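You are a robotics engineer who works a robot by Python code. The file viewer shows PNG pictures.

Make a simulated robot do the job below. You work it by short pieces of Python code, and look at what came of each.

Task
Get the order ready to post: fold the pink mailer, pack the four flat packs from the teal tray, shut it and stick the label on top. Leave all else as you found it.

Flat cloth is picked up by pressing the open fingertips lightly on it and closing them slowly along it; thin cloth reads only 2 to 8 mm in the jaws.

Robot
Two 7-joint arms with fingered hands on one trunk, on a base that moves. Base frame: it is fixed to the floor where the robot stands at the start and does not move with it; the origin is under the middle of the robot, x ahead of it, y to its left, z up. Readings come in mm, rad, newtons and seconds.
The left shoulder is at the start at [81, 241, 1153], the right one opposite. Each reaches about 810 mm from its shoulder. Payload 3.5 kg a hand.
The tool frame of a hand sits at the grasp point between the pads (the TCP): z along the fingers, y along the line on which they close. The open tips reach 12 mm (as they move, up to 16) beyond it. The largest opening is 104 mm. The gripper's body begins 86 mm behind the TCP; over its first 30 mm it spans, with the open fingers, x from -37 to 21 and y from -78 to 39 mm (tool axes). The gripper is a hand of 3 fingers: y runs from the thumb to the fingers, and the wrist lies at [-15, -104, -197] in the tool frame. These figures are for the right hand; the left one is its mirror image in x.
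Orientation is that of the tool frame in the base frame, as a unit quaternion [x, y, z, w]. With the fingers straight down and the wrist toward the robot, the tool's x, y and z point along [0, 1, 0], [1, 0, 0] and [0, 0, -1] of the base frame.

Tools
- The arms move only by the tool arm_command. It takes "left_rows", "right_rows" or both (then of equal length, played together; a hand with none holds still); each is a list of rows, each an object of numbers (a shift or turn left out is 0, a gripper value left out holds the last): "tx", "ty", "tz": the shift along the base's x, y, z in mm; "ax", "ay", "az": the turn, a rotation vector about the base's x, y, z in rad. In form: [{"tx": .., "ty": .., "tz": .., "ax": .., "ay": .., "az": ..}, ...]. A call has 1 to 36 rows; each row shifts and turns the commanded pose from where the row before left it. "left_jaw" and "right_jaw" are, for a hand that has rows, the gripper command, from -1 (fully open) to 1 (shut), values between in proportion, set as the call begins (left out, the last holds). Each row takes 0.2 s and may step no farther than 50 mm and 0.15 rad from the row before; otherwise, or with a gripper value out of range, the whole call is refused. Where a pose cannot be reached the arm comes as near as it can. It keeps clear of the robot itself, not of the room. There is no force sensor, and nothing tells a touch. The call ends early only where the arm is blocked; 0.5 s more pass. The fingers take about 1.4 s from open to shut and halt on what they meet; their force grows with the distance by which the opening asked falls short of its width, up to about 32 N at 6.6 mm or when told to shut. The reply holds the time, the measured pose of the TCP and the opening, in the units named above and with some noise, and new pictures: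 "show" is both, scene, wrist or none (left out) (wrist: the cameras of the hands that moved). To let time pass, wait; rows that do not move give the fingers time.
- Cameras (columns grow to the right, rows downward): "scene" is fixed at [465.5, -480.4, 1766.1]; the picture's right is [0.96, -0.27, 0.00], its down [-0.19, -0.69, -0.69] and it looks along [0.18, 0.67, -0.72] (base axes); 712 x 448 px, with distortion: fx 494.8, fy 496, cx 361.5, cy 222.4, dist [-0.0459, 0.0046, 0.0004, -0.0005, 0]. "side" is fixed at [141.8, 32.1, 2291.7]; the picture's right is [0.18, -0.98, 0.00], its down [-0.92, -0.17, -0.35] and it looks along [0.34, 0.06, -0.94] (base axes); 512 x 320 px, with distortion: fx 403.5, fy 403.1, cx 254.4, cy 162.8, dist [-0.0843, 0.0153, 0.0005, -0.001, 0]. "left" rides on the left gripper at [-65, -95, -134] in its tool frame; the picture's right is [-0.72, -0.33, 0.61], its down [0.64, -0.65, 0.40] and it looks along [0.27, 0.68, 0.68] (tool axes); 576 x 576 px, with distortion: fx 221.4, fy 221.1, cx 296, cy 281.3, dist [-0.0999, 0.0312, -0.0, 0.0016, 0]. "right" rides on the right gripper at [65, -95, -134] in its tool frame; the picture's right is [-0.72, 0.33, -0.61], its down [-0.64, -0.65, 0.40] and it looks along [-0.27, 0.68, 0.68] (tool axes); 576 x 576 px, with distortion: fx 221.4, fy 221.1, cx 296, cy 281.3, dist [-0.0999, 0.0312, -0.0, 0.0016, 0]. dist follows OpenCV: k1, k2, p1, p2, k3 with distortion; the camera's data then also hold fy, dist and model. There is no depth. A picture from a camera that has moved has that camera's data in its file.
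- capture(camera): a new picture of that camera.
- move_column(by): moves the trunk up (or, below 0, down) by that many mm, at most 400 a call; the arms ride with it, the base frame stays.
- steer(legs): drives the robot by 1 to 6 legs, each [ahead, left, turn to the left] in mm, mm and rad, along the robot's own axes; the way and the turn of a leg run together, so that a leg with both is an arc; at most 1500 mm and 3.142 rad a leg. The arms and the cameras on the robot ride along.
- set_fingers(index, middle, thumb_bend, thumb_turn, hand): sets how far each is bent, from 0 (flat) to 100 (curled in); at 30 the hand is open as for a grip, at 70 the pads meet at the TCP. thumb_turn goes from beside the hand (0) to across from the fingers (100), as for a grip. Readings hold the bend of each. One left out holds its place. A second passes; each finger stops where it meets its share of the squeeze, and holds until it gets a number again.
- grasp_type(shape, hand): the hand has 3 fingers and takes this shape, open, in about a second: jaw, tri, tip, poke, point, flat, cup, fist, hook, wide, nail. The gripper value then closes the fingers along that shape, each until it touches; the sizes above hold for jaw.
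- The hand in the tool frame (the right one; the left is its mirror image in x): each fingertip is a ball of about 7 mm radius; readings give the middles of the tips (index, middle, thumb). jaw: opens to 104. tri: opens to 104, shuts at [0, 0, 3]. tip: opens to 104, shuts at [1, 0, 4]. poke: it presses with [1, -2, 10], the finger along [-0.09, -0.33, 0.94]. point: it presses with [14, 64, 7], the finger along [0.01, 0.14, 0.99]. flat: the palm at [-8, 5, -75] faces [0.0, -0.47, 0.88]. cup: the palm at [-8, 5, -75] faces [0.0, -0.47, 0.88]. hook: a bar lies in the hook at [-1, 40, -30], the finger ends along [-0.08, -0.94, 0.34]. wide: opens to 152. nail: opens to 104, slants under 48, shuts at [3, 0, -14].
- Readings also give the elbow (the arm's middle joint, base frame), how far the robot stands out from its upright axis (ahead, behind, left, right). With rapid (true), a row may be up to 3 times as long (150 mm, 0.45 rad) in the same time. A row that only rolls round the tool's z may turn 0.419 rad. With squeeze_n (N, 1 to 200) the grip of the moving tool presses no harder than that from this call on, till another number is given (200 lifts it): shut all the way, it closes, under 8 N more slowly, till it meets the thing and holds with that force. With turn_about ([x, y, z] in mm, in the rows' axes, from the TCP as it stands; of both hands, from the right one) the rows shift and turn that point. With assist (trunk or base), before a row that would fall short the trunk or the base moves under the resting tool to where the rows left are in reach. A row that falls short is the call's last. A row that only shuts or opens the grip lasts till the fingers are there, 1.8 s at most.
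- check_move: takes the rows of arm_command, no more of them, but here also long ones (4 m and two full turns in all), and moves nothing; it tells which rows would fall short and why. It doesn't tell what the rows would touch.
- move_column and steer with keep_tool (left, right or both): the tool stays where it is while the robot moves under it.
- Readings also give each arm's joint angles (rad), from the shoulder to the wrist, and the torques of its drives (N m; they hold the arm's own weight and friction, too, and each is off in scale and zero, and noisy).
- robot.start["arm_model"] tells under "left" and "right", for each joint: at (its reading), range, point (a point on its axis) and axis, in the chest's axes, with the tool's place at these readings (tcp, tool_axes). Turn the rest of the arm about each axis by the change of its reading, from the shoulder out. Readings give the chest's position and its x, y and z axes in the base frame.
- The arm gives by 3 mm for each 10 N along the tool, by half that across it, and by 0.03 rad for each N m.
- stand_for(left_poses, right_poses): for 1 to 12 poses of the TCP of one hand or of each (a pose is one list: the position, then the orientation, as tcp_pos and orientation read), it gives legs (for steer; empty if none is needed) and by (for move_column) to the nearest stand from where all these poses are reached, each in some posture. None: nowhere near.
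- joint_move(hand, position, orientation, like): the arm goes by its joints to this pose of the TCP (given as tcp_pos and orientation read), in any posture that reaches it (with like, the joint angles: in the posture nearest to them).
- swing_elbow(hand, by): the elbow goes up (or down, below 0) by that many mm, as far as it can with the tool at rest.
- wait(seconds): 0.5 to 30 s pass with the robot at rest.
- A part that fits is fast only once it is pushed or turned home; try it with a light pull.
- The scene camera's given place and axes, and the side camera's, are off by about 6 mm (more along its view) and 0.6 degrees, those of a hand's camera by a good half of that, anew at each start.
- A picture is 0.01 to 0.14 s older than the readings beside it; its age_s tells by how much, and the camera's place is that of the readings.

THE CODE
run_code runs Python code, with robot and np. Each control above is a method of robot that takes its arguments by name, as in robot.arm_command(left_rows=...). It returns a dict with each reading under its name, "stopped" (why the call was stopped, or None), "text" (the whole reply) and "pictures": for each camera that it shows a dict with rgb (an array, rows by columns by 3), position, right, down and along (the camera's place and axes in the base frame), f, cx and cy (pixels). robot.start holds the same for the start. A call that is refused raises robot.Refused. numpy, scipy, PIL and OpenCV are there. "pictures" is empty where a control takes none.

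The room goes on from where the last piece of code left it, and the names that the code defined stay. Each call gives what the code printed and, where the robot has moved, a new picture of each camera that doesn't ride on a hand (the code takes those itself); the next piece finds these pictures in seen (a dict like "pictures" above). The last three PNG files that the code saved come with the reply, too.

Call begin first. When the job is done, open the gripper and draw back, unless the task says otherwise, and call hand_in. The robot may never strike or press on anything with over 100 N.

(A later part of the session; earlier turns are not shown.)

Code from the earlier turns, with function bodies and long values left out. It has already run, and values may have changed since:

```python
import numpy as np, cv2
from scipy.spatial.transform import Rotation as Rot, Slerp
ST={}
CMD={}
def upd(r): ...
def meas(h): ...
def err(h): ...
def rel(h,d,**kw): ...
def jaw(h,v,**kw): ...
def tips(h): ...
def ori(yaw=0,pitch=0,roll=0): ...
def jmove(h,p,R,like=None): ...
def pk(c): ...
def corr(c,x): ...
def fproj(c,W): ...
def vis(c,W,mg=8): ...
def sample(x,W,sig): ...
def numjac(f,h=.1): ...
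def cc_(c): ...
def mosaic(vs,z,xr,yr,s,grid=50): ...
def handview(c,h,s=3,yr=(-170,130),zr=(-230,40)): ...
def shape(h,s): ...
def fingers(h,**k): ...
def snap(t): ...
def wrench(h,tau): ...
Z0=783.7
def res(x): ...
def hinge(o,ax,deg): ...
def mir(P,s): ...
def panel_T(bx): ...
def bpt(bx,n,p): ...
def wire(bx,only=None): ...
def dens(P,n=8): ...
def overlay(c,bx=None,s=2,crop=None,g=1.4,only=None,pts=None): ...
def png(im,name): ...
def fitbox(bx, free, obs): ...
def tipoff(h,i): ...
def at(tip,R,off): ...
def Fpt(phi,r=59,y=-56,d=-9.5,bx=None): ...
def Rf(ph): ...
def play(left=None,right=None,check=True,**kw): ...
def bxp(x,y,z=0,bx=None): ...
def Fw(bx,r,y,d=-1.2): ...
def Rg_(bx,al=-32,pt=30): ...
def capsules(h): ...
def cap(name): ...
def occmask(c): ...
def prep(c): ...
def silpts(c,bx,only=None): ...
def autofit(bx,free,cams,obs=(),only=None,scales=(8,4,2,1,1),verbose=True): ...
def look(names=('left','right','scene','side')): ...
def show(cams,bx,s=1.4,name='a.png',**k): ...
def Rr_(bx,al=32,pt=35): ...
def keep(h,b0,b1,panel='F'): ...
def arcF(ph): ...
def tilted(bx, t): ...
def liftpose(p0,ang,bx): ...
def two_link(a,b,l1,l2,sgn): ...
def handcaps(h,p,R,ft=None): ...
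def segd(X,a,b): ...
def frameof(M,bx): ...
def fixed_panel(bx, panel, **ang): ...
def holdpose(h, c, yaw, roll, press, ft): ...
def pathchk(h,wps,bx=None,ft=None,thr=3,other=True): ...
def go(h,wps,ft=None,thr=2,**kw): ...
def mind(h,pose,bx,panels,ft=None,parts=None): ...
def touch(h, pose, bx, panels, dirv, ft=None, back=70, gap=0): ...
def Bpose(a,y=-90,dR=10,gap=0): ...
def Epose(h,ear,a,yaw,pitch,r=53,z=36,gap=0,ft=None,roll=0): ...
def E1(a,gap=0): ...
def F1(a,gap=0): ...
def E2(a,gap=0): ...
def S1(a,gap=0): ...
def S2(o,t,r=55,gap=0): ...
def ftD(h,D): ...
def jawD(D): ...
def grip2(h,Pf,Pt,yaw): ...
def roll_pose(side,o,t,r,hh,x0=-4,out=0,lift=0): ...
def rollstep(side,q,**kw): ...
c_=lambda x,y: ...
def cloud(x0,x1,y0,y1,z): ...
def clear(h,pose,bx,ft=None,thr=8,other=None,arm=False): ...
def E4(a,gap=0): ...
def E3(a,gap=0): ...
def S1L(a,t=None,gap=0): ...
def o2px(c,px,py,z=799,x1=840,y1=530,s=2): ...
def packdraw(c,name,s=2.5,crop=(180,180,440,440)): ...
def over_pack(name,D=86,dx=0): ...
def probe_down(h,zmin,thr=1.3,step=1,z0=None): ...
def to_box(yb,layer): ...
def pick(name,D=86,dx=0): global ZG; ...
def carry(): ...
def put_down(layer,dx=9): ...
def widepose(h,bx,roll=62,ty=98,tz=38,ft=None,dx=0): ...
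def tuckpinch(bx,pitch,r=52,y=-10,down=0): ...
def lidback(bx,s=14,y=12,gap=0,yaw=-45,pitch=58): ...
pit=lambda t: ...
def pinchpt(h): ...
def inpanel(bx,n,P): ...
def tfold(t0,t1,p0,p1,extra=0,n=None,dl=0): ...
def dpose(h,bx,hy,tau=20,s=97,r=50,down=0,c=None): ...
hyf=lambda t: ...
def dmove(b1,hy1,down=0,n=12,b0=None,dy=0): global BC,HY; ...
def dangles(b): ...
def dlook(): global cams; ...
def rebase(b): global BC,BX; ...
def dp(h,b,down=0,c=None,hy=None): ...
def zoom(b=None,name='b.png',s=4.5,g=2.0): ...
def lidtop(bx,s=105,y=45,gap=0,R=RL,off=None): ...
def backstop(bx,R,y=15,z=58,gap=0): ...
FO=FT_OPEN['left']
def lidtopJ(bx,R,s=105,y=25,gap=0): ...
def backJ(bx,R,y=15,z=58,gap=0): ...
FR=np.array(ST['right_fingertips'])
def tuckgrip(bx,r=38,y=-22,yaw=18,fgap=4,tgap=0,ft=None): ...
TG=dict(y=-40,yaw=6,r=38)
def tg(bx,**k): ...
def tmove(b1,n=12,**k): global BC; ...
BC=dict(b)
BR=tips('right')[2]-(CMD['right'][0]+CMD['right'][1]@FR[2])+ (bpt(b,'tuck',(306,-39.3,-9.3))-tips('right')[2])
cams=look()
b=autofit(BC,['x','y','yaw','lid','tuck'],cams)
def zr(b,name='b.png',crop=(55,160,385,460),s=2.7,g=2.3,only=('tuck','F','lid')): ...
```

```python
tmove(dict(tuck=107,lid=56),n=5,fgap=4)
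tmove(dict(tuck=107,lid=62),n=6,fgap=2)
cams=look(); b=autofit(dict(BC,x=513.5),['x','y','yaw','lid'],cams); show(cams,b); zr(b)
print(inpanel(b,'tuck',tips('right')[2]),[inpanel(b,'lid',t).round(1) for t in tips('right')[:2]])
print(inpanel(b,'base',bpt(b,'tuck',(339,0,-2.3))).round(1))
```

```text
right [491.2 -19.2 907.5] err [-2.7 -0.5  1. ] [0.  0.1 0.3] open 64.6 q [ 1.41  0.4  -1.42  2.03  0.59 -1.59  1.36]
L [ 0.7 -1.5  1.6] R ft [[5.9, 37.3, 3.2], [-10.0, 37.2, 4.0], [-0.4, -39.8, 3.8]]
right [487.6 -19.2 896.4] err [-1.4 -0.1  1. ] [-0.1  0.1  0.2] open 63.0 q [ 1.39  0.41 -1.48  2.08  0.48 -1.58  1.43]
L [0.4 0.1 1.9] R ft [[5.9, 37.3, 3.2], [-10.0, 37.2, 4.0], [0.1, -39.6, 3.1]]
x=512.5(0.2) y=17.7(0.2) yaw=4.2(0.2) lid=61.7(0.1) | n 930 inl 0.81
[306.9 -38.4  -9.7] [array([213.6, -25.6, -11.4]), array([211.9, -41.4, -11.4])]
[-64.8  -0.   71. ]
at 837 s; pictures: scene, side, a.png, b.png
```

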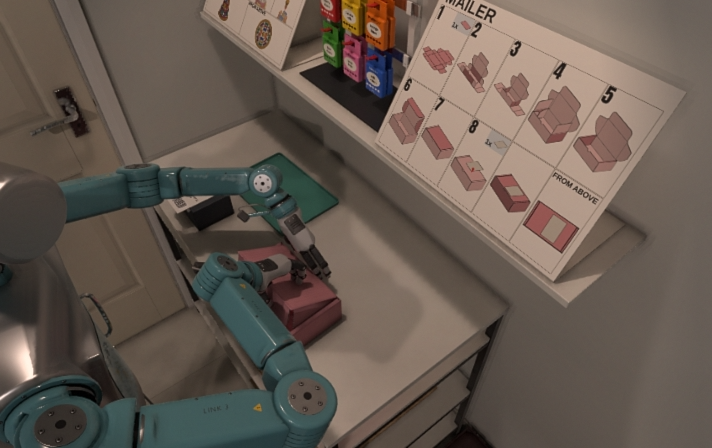

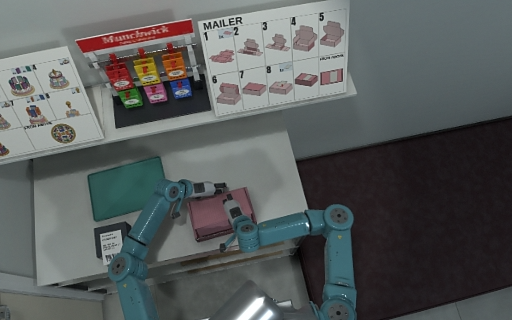

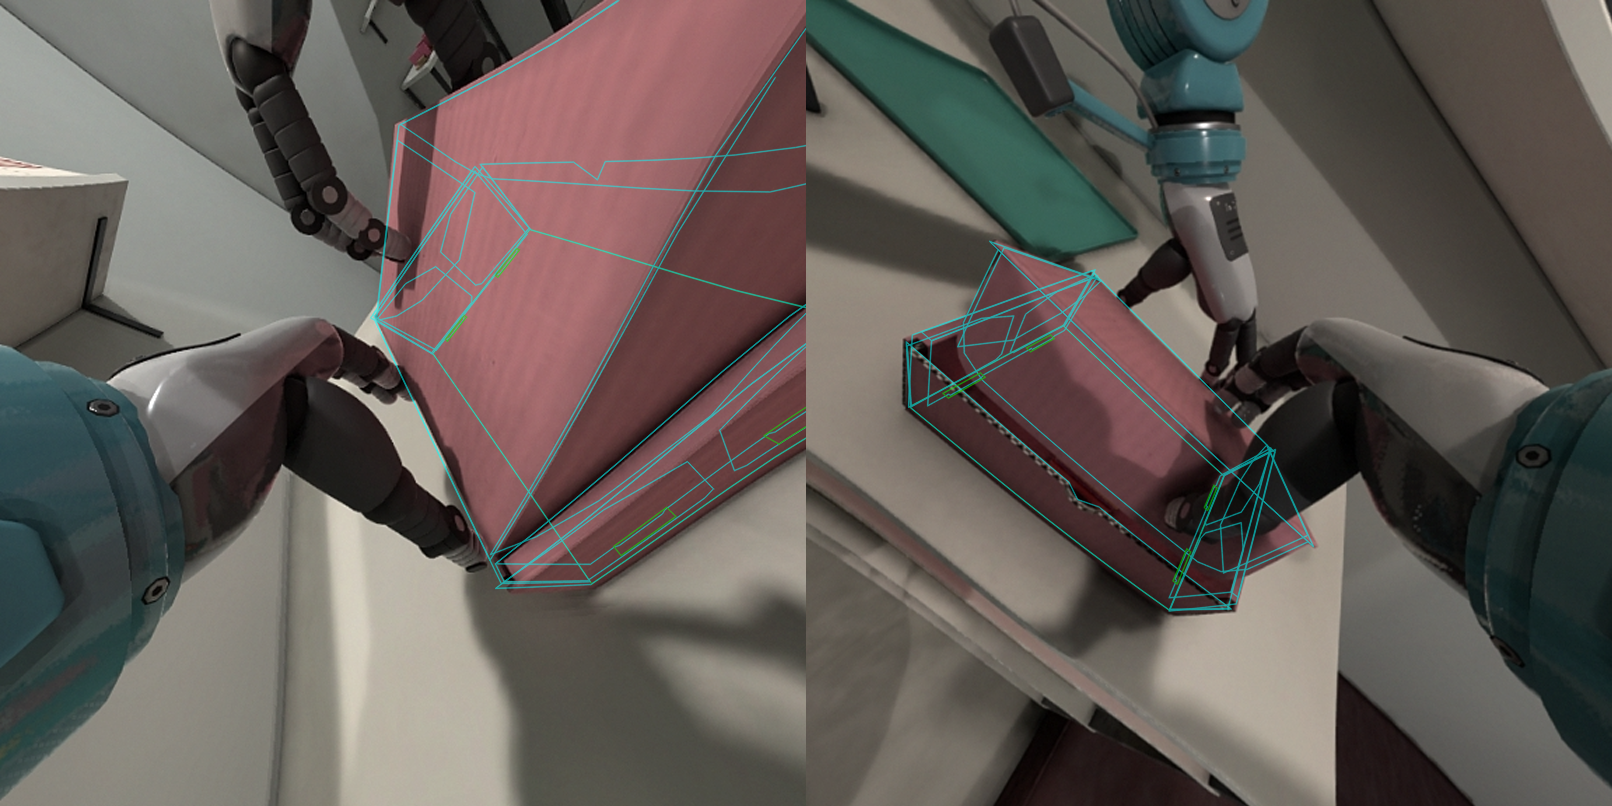

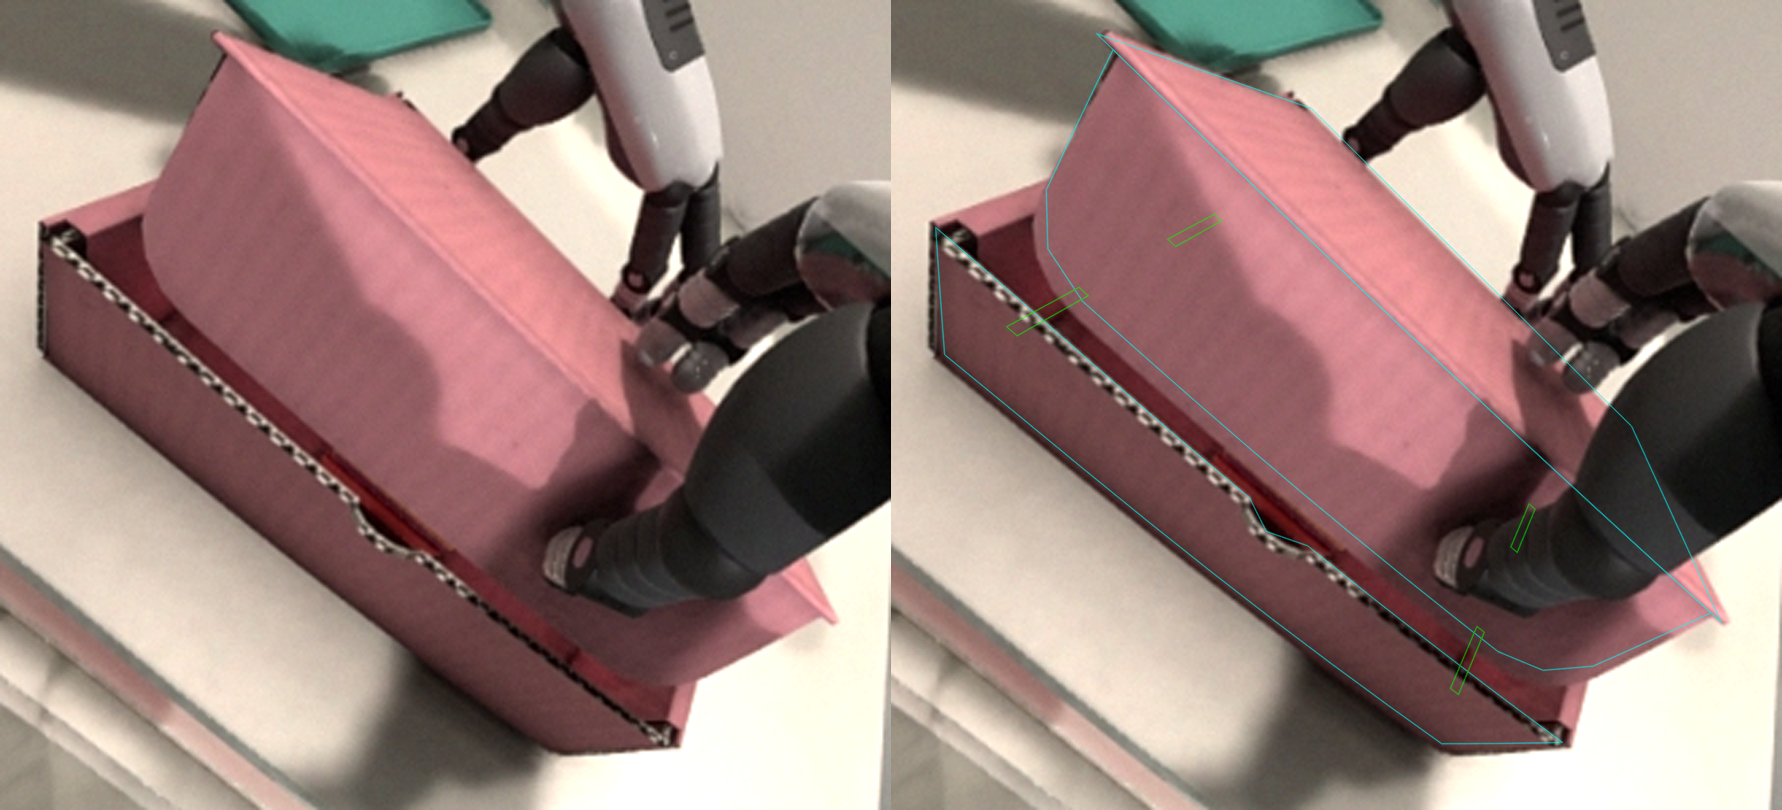

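```python
tmove(dict(tuck=104,lid=71),n=9,fgap=.5)
cams=look(); b=autofit(dict(BC,x=512.5),['x','y','yaw','lid'],cams); show(cams,b); zr(b)
print(inpanel(b,'tuck',tips('right')[2]),[inpanel(b,'lid',t).round(1) for t in tips('right')[:2]],inpanel(b,'base',tips('right')[2]))
print(inpanel(b,'base',bpt(b,'tuck',(339,0,-2.3))).round(1))
```

```text
right [482.4 -20.3 879.1] err [-0.  -0.7 -0.3] [0.  0.3 0.1] open 64.2 q [ 1.32  0.43 -1.57  2.15  0.24 -1.58  1.5 ]
L [-0.3  0.8  0.5] R ft [[5.9, 37.3, 3.2], [-10.0, 37.2, 4.0], [0.1, -39.6, 3.1]]
x=512.6(0.2) y=17.7(0.2) yaw=4.2(0.2) lid=70.7(0.2) | n 1025 inl 0.80
[308.1 -38.9  -8.4] [array([212.4, -26.5,  -9. ]), array([210.7, -42.3,  -8.7])] [-70.  -38.9  81.7]
[-66.6   0.   50.4]
at 841 s; pictures: scene, side, a.png, b.png
```

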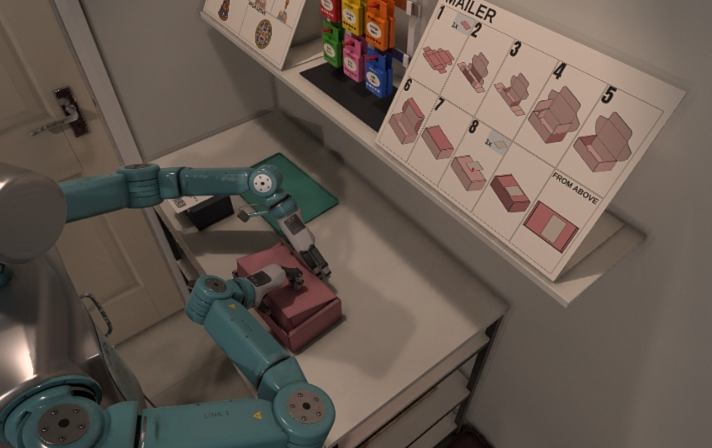

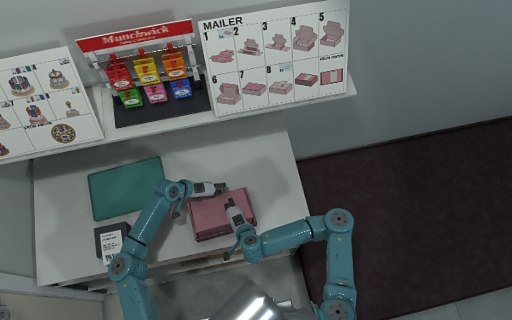

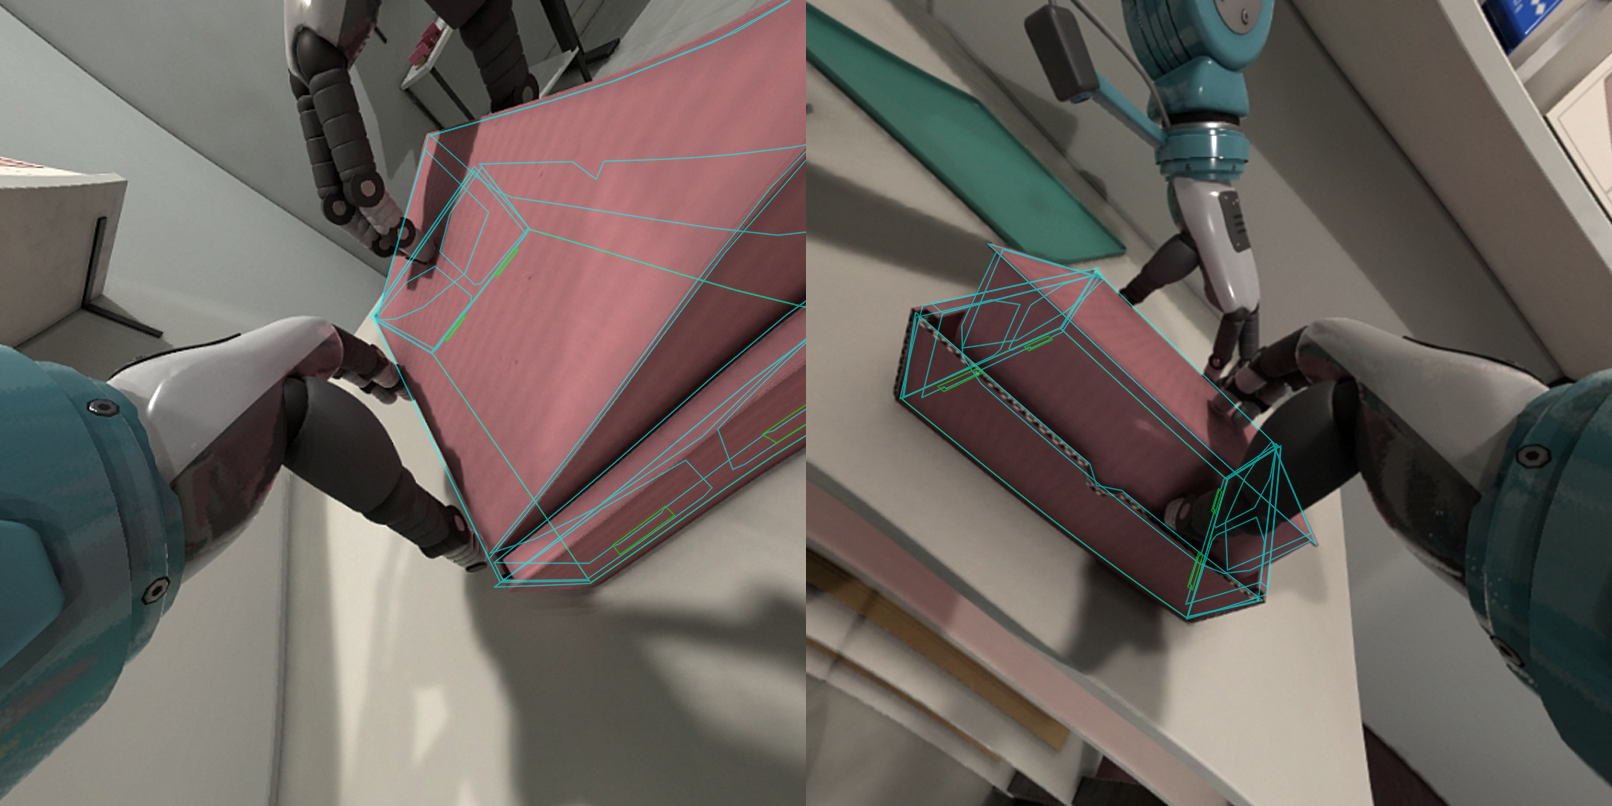

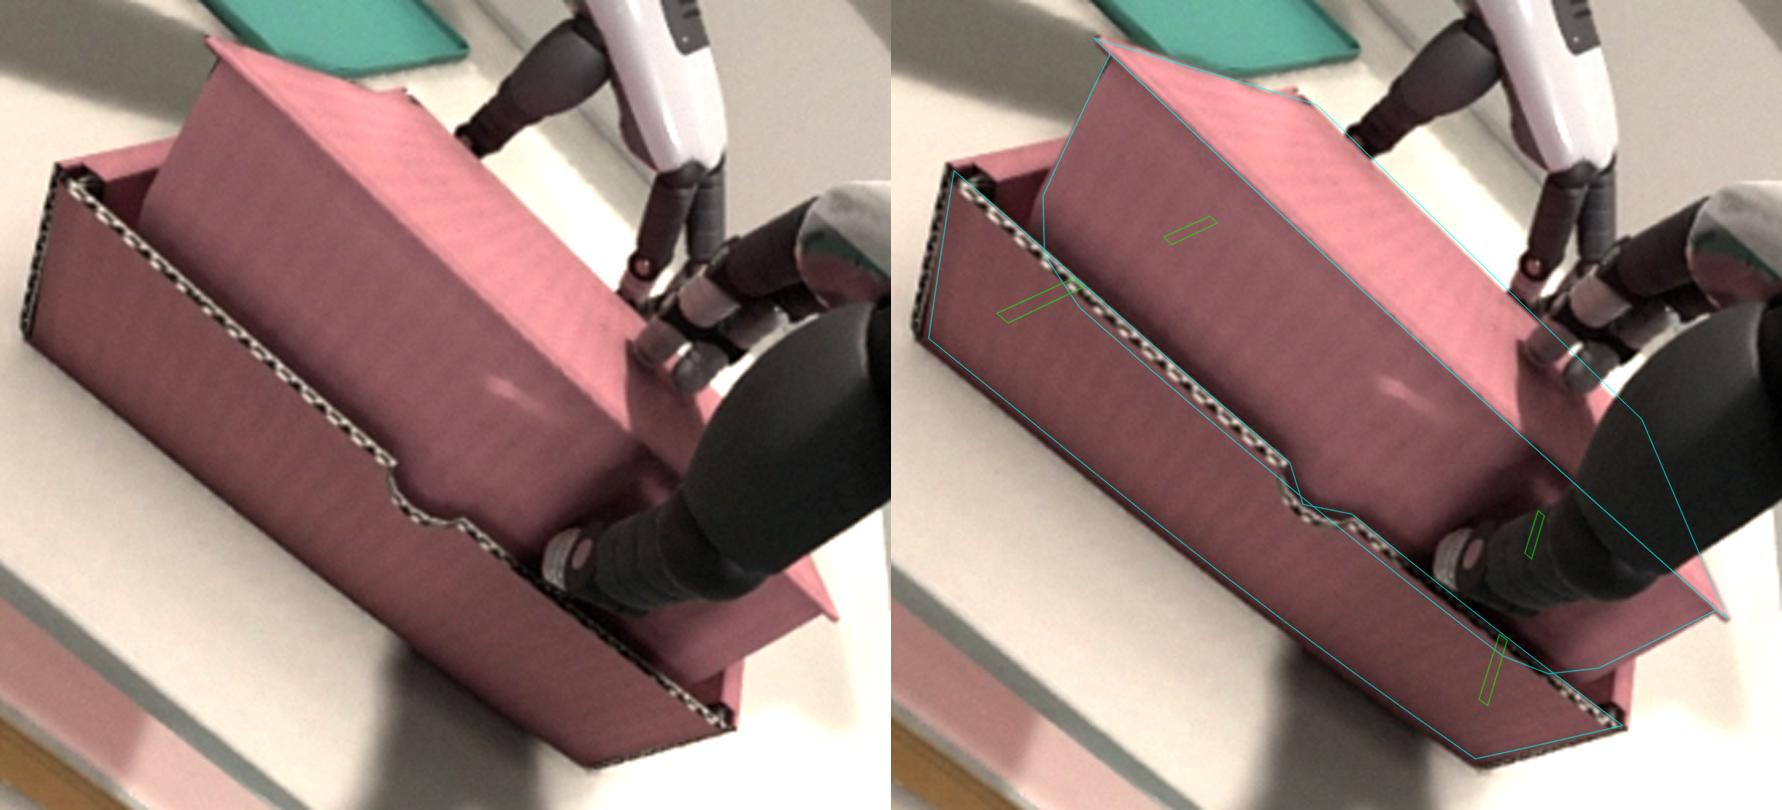

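```python
BC=dict(b); FM=(FR[0]+FR[1])/2
cF=inpanel(BC,'lid',CMD['right'][0]+CMD['right'][1]@FM); p0=tuckgrip(BC,**TG,fgap=.5)[1]; yw=TG['yaw']+4.1-.3
print(cF,p0,np.degrees(Rot.from_matrix(ori(yw,p0)@CMD['right'][1].T).as_rotvec()))
def lidF(a,pitch): R=ori(yw,pitch); return (bpt(dict(BC,lid=a),'lid',cF)-R@FM,R)
S=[lidF(70.7+1.3*u,p0+(6-p0)*u) for u in np.linspace(0,1,11)[1:]]+[lidF(72+10*u,6-6*u) for u in np.linspace(0,1,7)[1:]]
play(right=S)
cams=look(); b=autofit(dict(BC,lid=82,tuck=93),['x','y','yaw','lid','F'],cams); show(cams,b); zr(b)
print([inpanel(b,'lid',t).round(1) for t in tips('right')[:2]],inpanel(b,'base',tips('right')[2]))
```

```text
[211.4 -34.   -9. ] 15.669925495512615 [-0.   0.3 -0. ]
right [477.1 -19.6 878. ] err [-0.1  0.4  1.5] [ 0.1 -0.3  0. ] open 64.3 q [ 1.38  0.4  -1.46  2.02  0.61 -1.58  1.39]
x=510.5(0.3) y=17.8(0.2) yaw=4.3(0.2) lid=79.0(0.2) F=88.4(0.8) | n 881 inl 0.87
[array([211. , -25.7,  -8. ]), array([209. , -43.7,  -8.6])] [-75.2 -39.1  90.9]
at 847 s; pictures: scene, side, a.png, b.png
```

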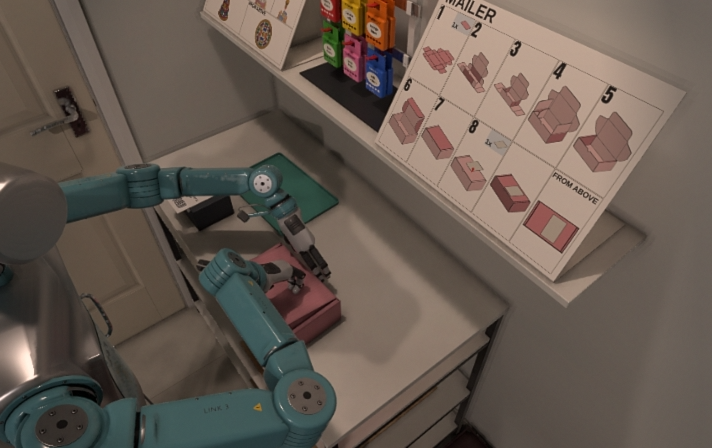

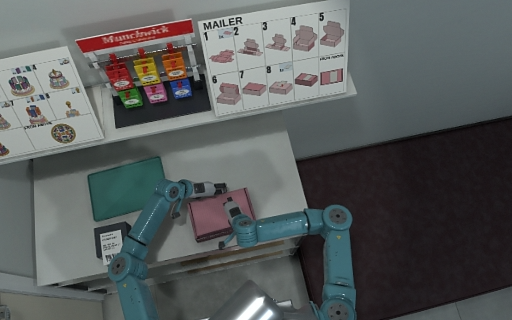

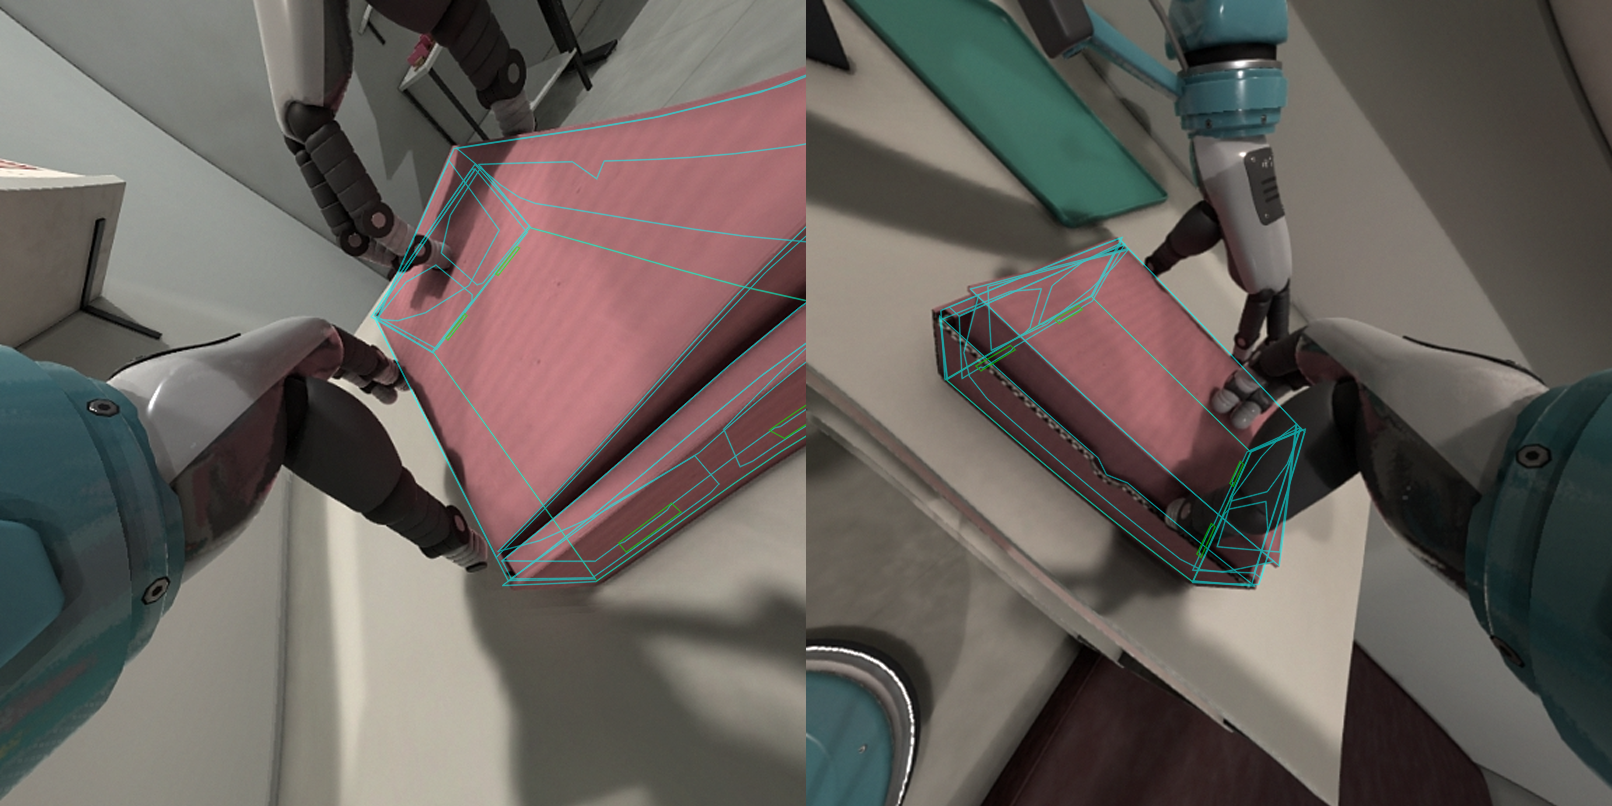

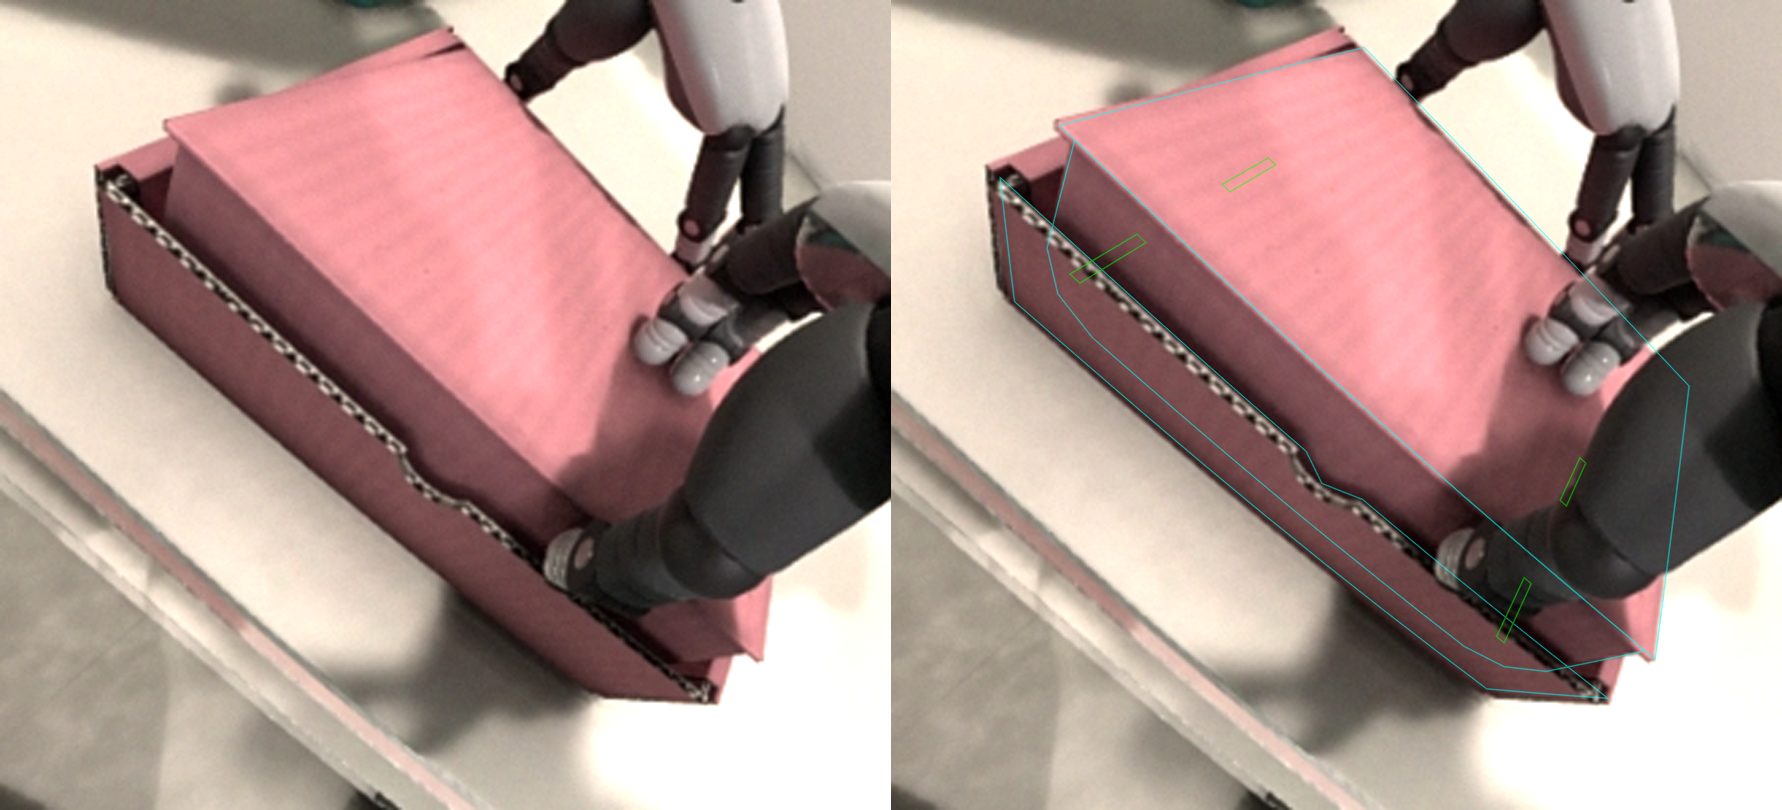

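```python
BC.update(x=511.5)
play(right=[lidF(82+6*u,0-4*u) for u in np.linspace(0,1,6)[1:]])
for a in(89.5,91,92.5,94):
    play(right=[lidF(a,-4)],verbose=False); print(a,err('right')[0],(tips('right')[:,2]-7-Z0).round(1))
cams=look(); b=autofit(dict(b,lid=90,tuck=89),['x','y','yaw','lid','F'],cams); show(cams,b); zr(b)
```

```text
right [475.3 -20.6 871.9] err [ 0.3 -0.5  0.2] [ 0.1 -0.1 -0. ] open 64.2 q [ 1.38  0.39 -1.44  1.97  0.69 -1.57  1.35]
89.5 [0.1 0.4 0.8] [74.4 73.8 79.2]
91 [ 0.4 -0.5  1. ] [72.6 72.  77.8]
92.5 [ 1.2  0.3 -0.3] [69.4 68.8 74.6]
94 [ 0.2 -0.9  2.7] [70.6 69.9 75.5]
x=510.4(0.3) y=17.6(0.2) yaw=4.2(0.2) lid=88.3(0.2) F=103.2(4.0) | n 793 inl 0.85
at 851 s; pictures: scene, side, a.png, b.png
```

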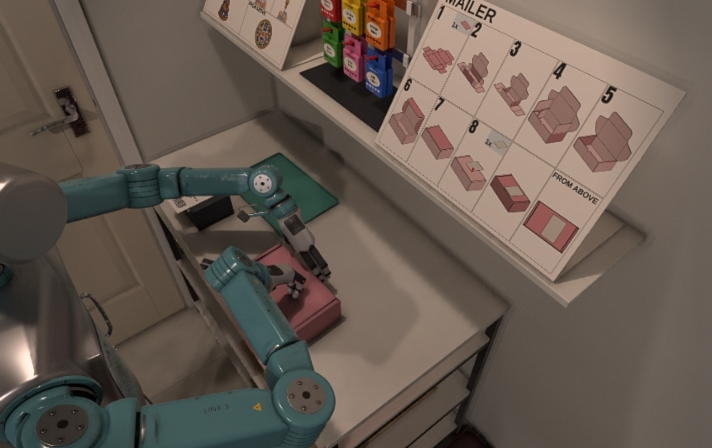

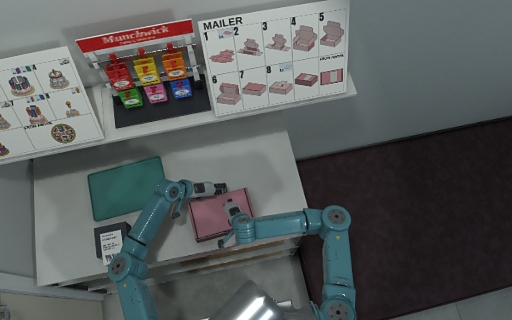

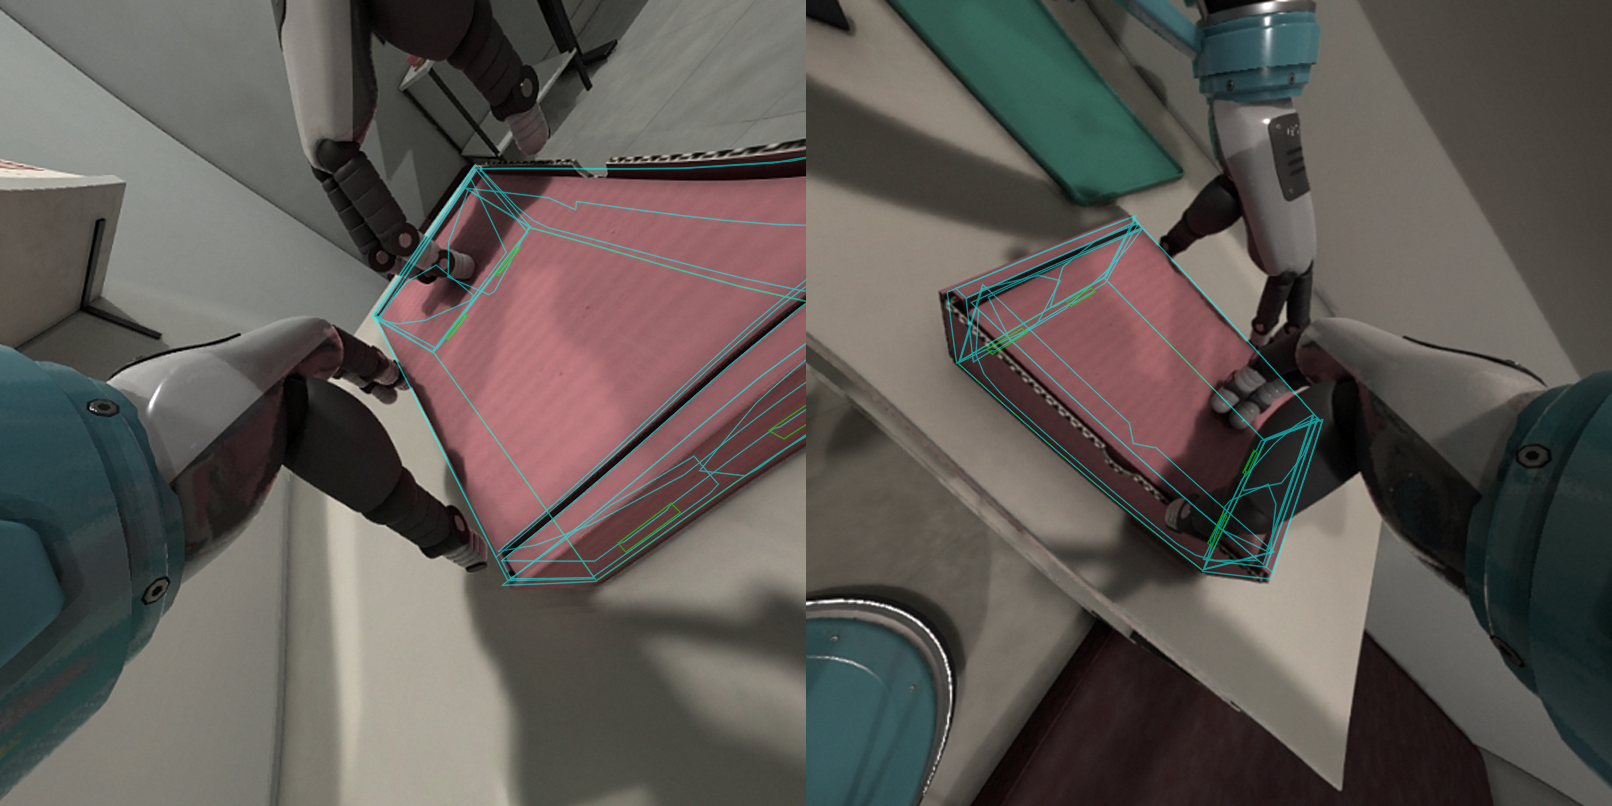

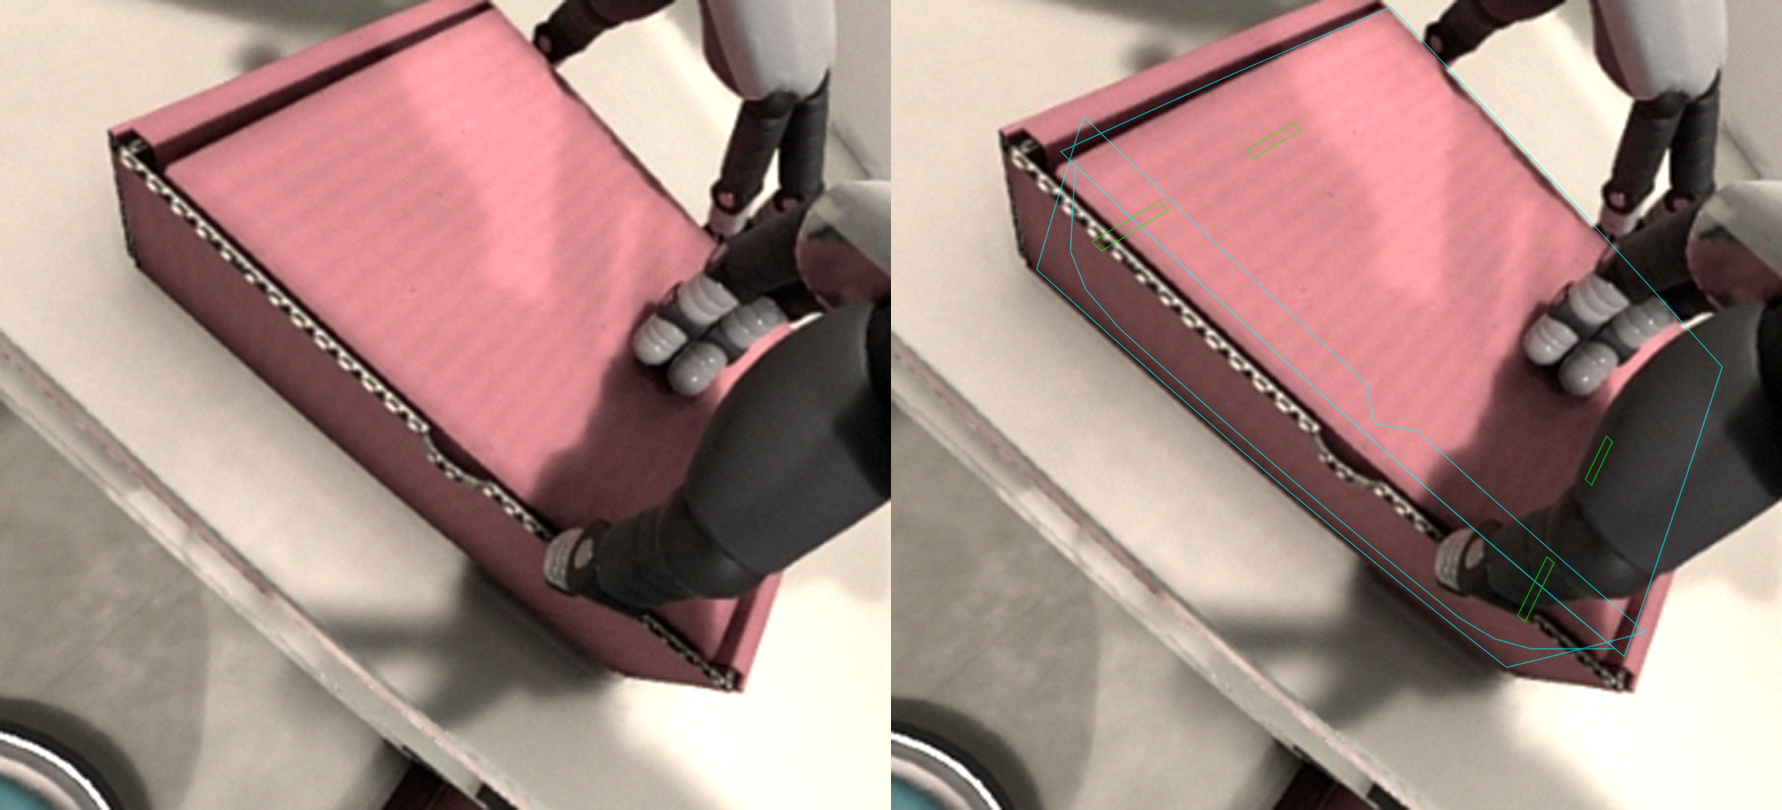

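```python
BX=dict(b,lid=91.5,tuck=88,F=88,dL=90,dR=90)
p,R=CMD['left']
go('left',[(p+(10,0,0),R),(p+(12,20,70),R),((520,240,900),ori(-80,25))],ft=FO,thr=0,step=15)
upd(robot.wait(seconds=12))
c0=look()
rel('right',(0,0,14),step=3); upd(robot.wait(seconds=3))
rel('right',(-10,-20,50),step=15); upd(robot.wait(seconds=5))
cams=look()
png(np.hstack([overlay(c0[0],None,4,(230,110,450,320),g=1.7),overlay(cams[0],None,4,(230,110,450,320),g=1.7)]),'a.png')
png(overlay(cams[1],None,3,(50,150,400,480),g=1.8),'b.png')
```

```text
left [519.9 240.1 900.7] err [-0.1  0.1  0.7] [-0.2 -0.2 -0.1] open 99.1 q [ 0.96  0.95 -0.77  1.45  2.15 -1.18 -1.29]
right [474.1 -18.8 878.1] err [-0.1  1.4 -0.1] [ 0.  -0.   0.1] open 64.1 q [ 1.38  0.38 -1.42  1.98  0.7  -1.59  1.35]
right [465.  -39.5 927.9] err [ 0.7  0.7 -0.3] [ 0.  -0.   0.1] open 64.1 q [ 1.46  0.44 -1.35  2.09  0.82 -1.68  1.35]
at 877 s; pictures: scene, side, a.png, b.png
```

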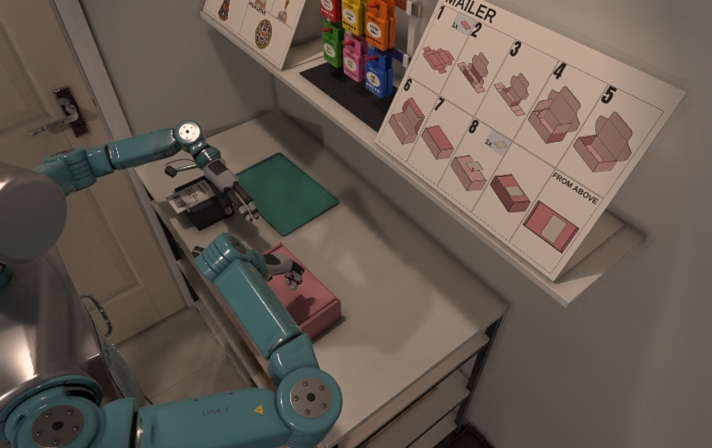

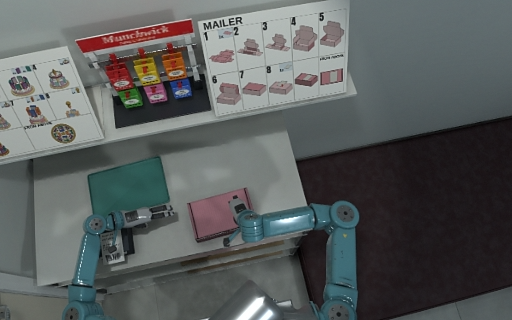

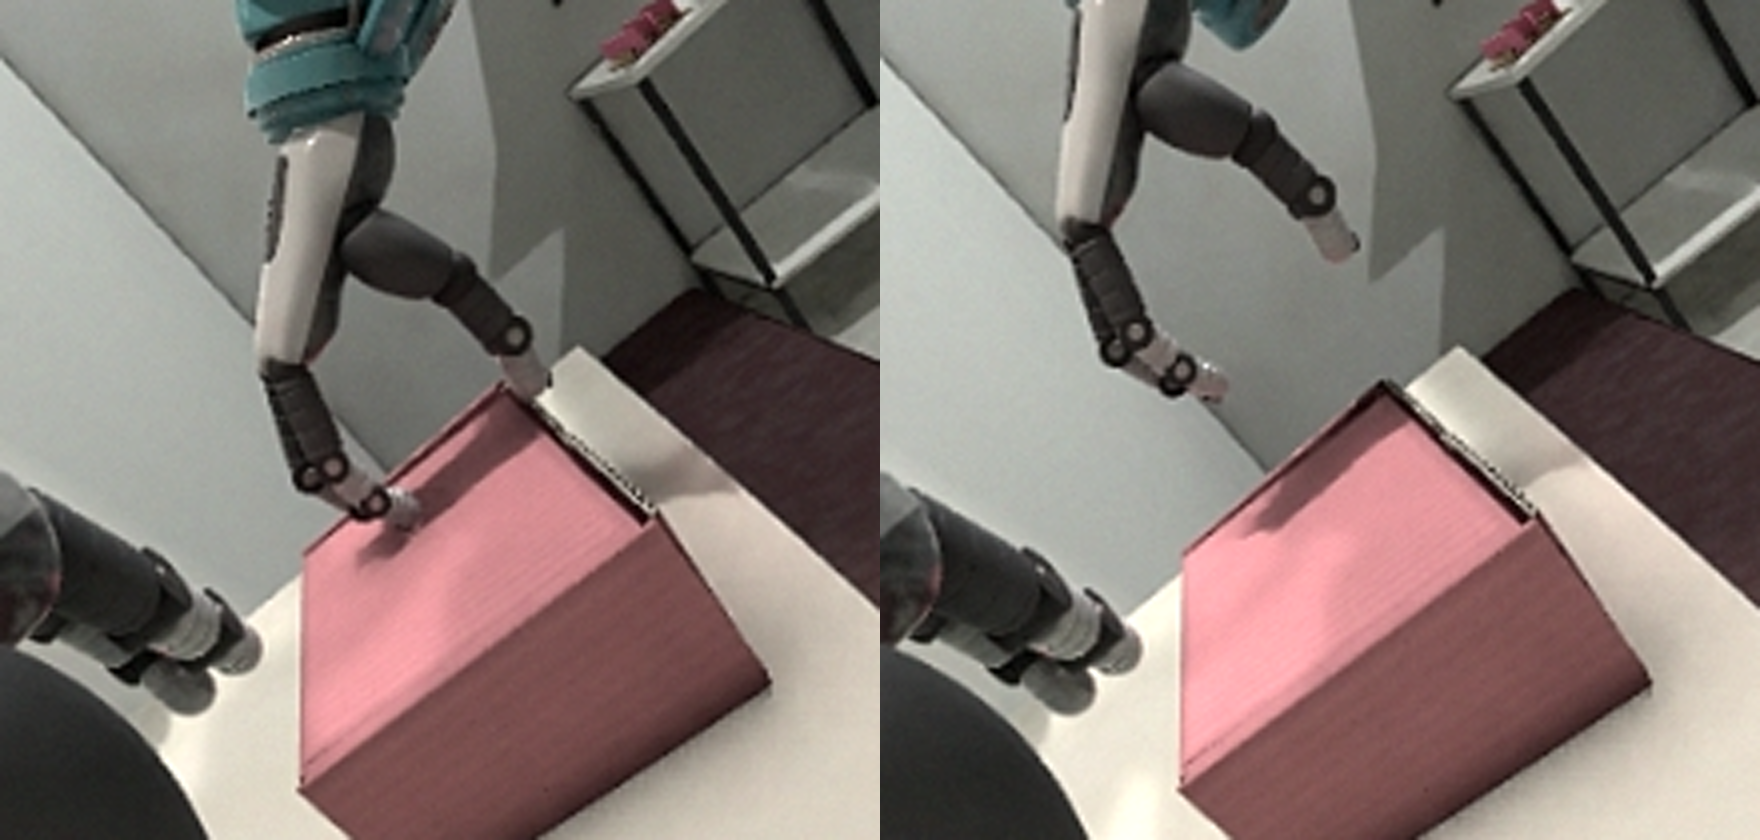

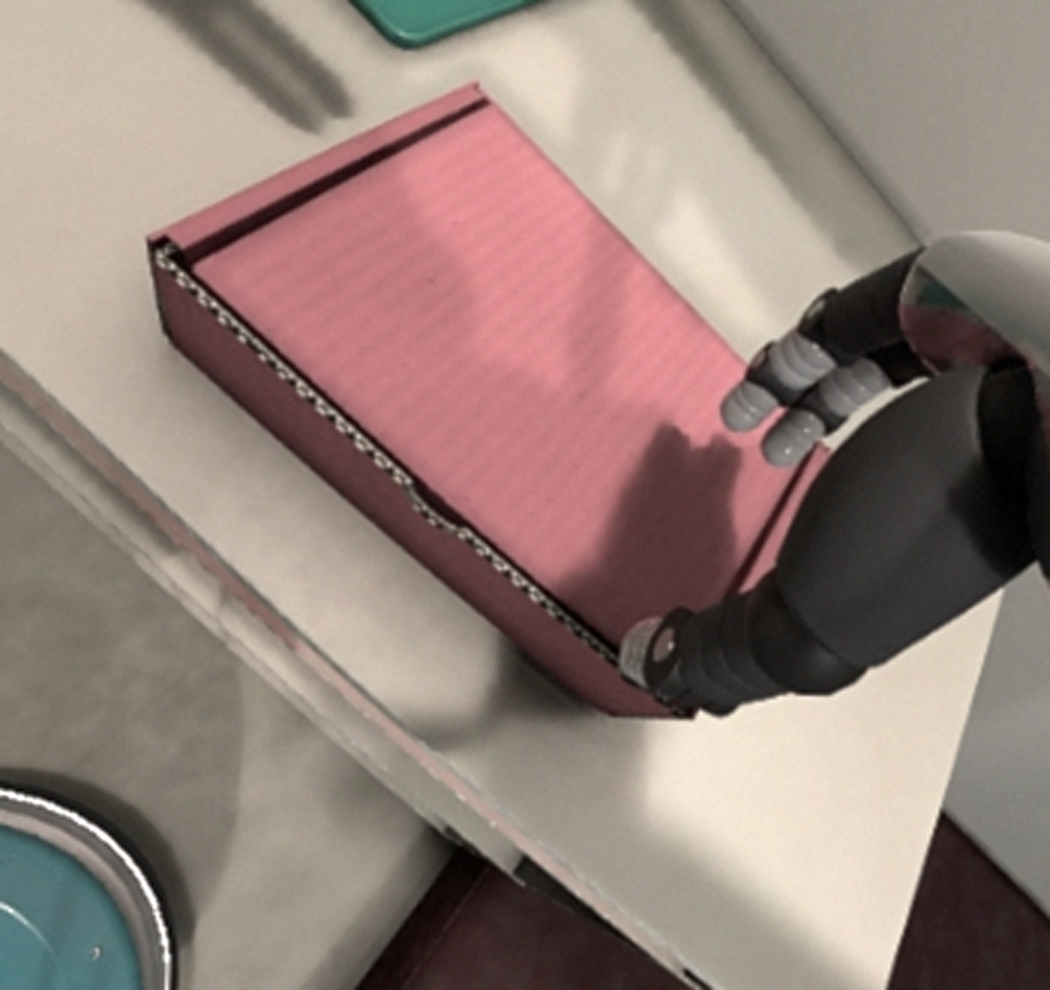

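```python
go('right',[((480,-150,960),ori(25,0,0)),((490,-250,950),ori(60,0,0))],ft=FR)
A=np.mean([robot.capture(camera='scene')['pictures']['scene']['rgb'].astype(float) for _ in range(6)],0)
x0,y0=510,185; S_=12
im=cv2.resize(np.clip(A[y0:y0+80,x0:x0+85]*1.5,0,255).astype(np.uint8),None,fx=S_,fy=S_,interpolation=cv2.INTER_CUBIC); png(im,'a.png')
cams=look(); BX=autofit(BX,['x','y','yaw'],cams); show(cams,BX,name='b.png')
```

```text
right [ 491.3 -251.1  951.2] err [ 1.3 -1.1  1.2] [ 0.1 -0.1  0.1] open 64.1 q [ 1.39  1.16 -1.14  1.9   1.7  -1.1  -0.39]
x=510.5(0.2) y=17.9(0.4) yaw=4.2(0.2) | n 1841 inl 0.85
at 880 s; pictures: scene, side, a.png, b.png
```

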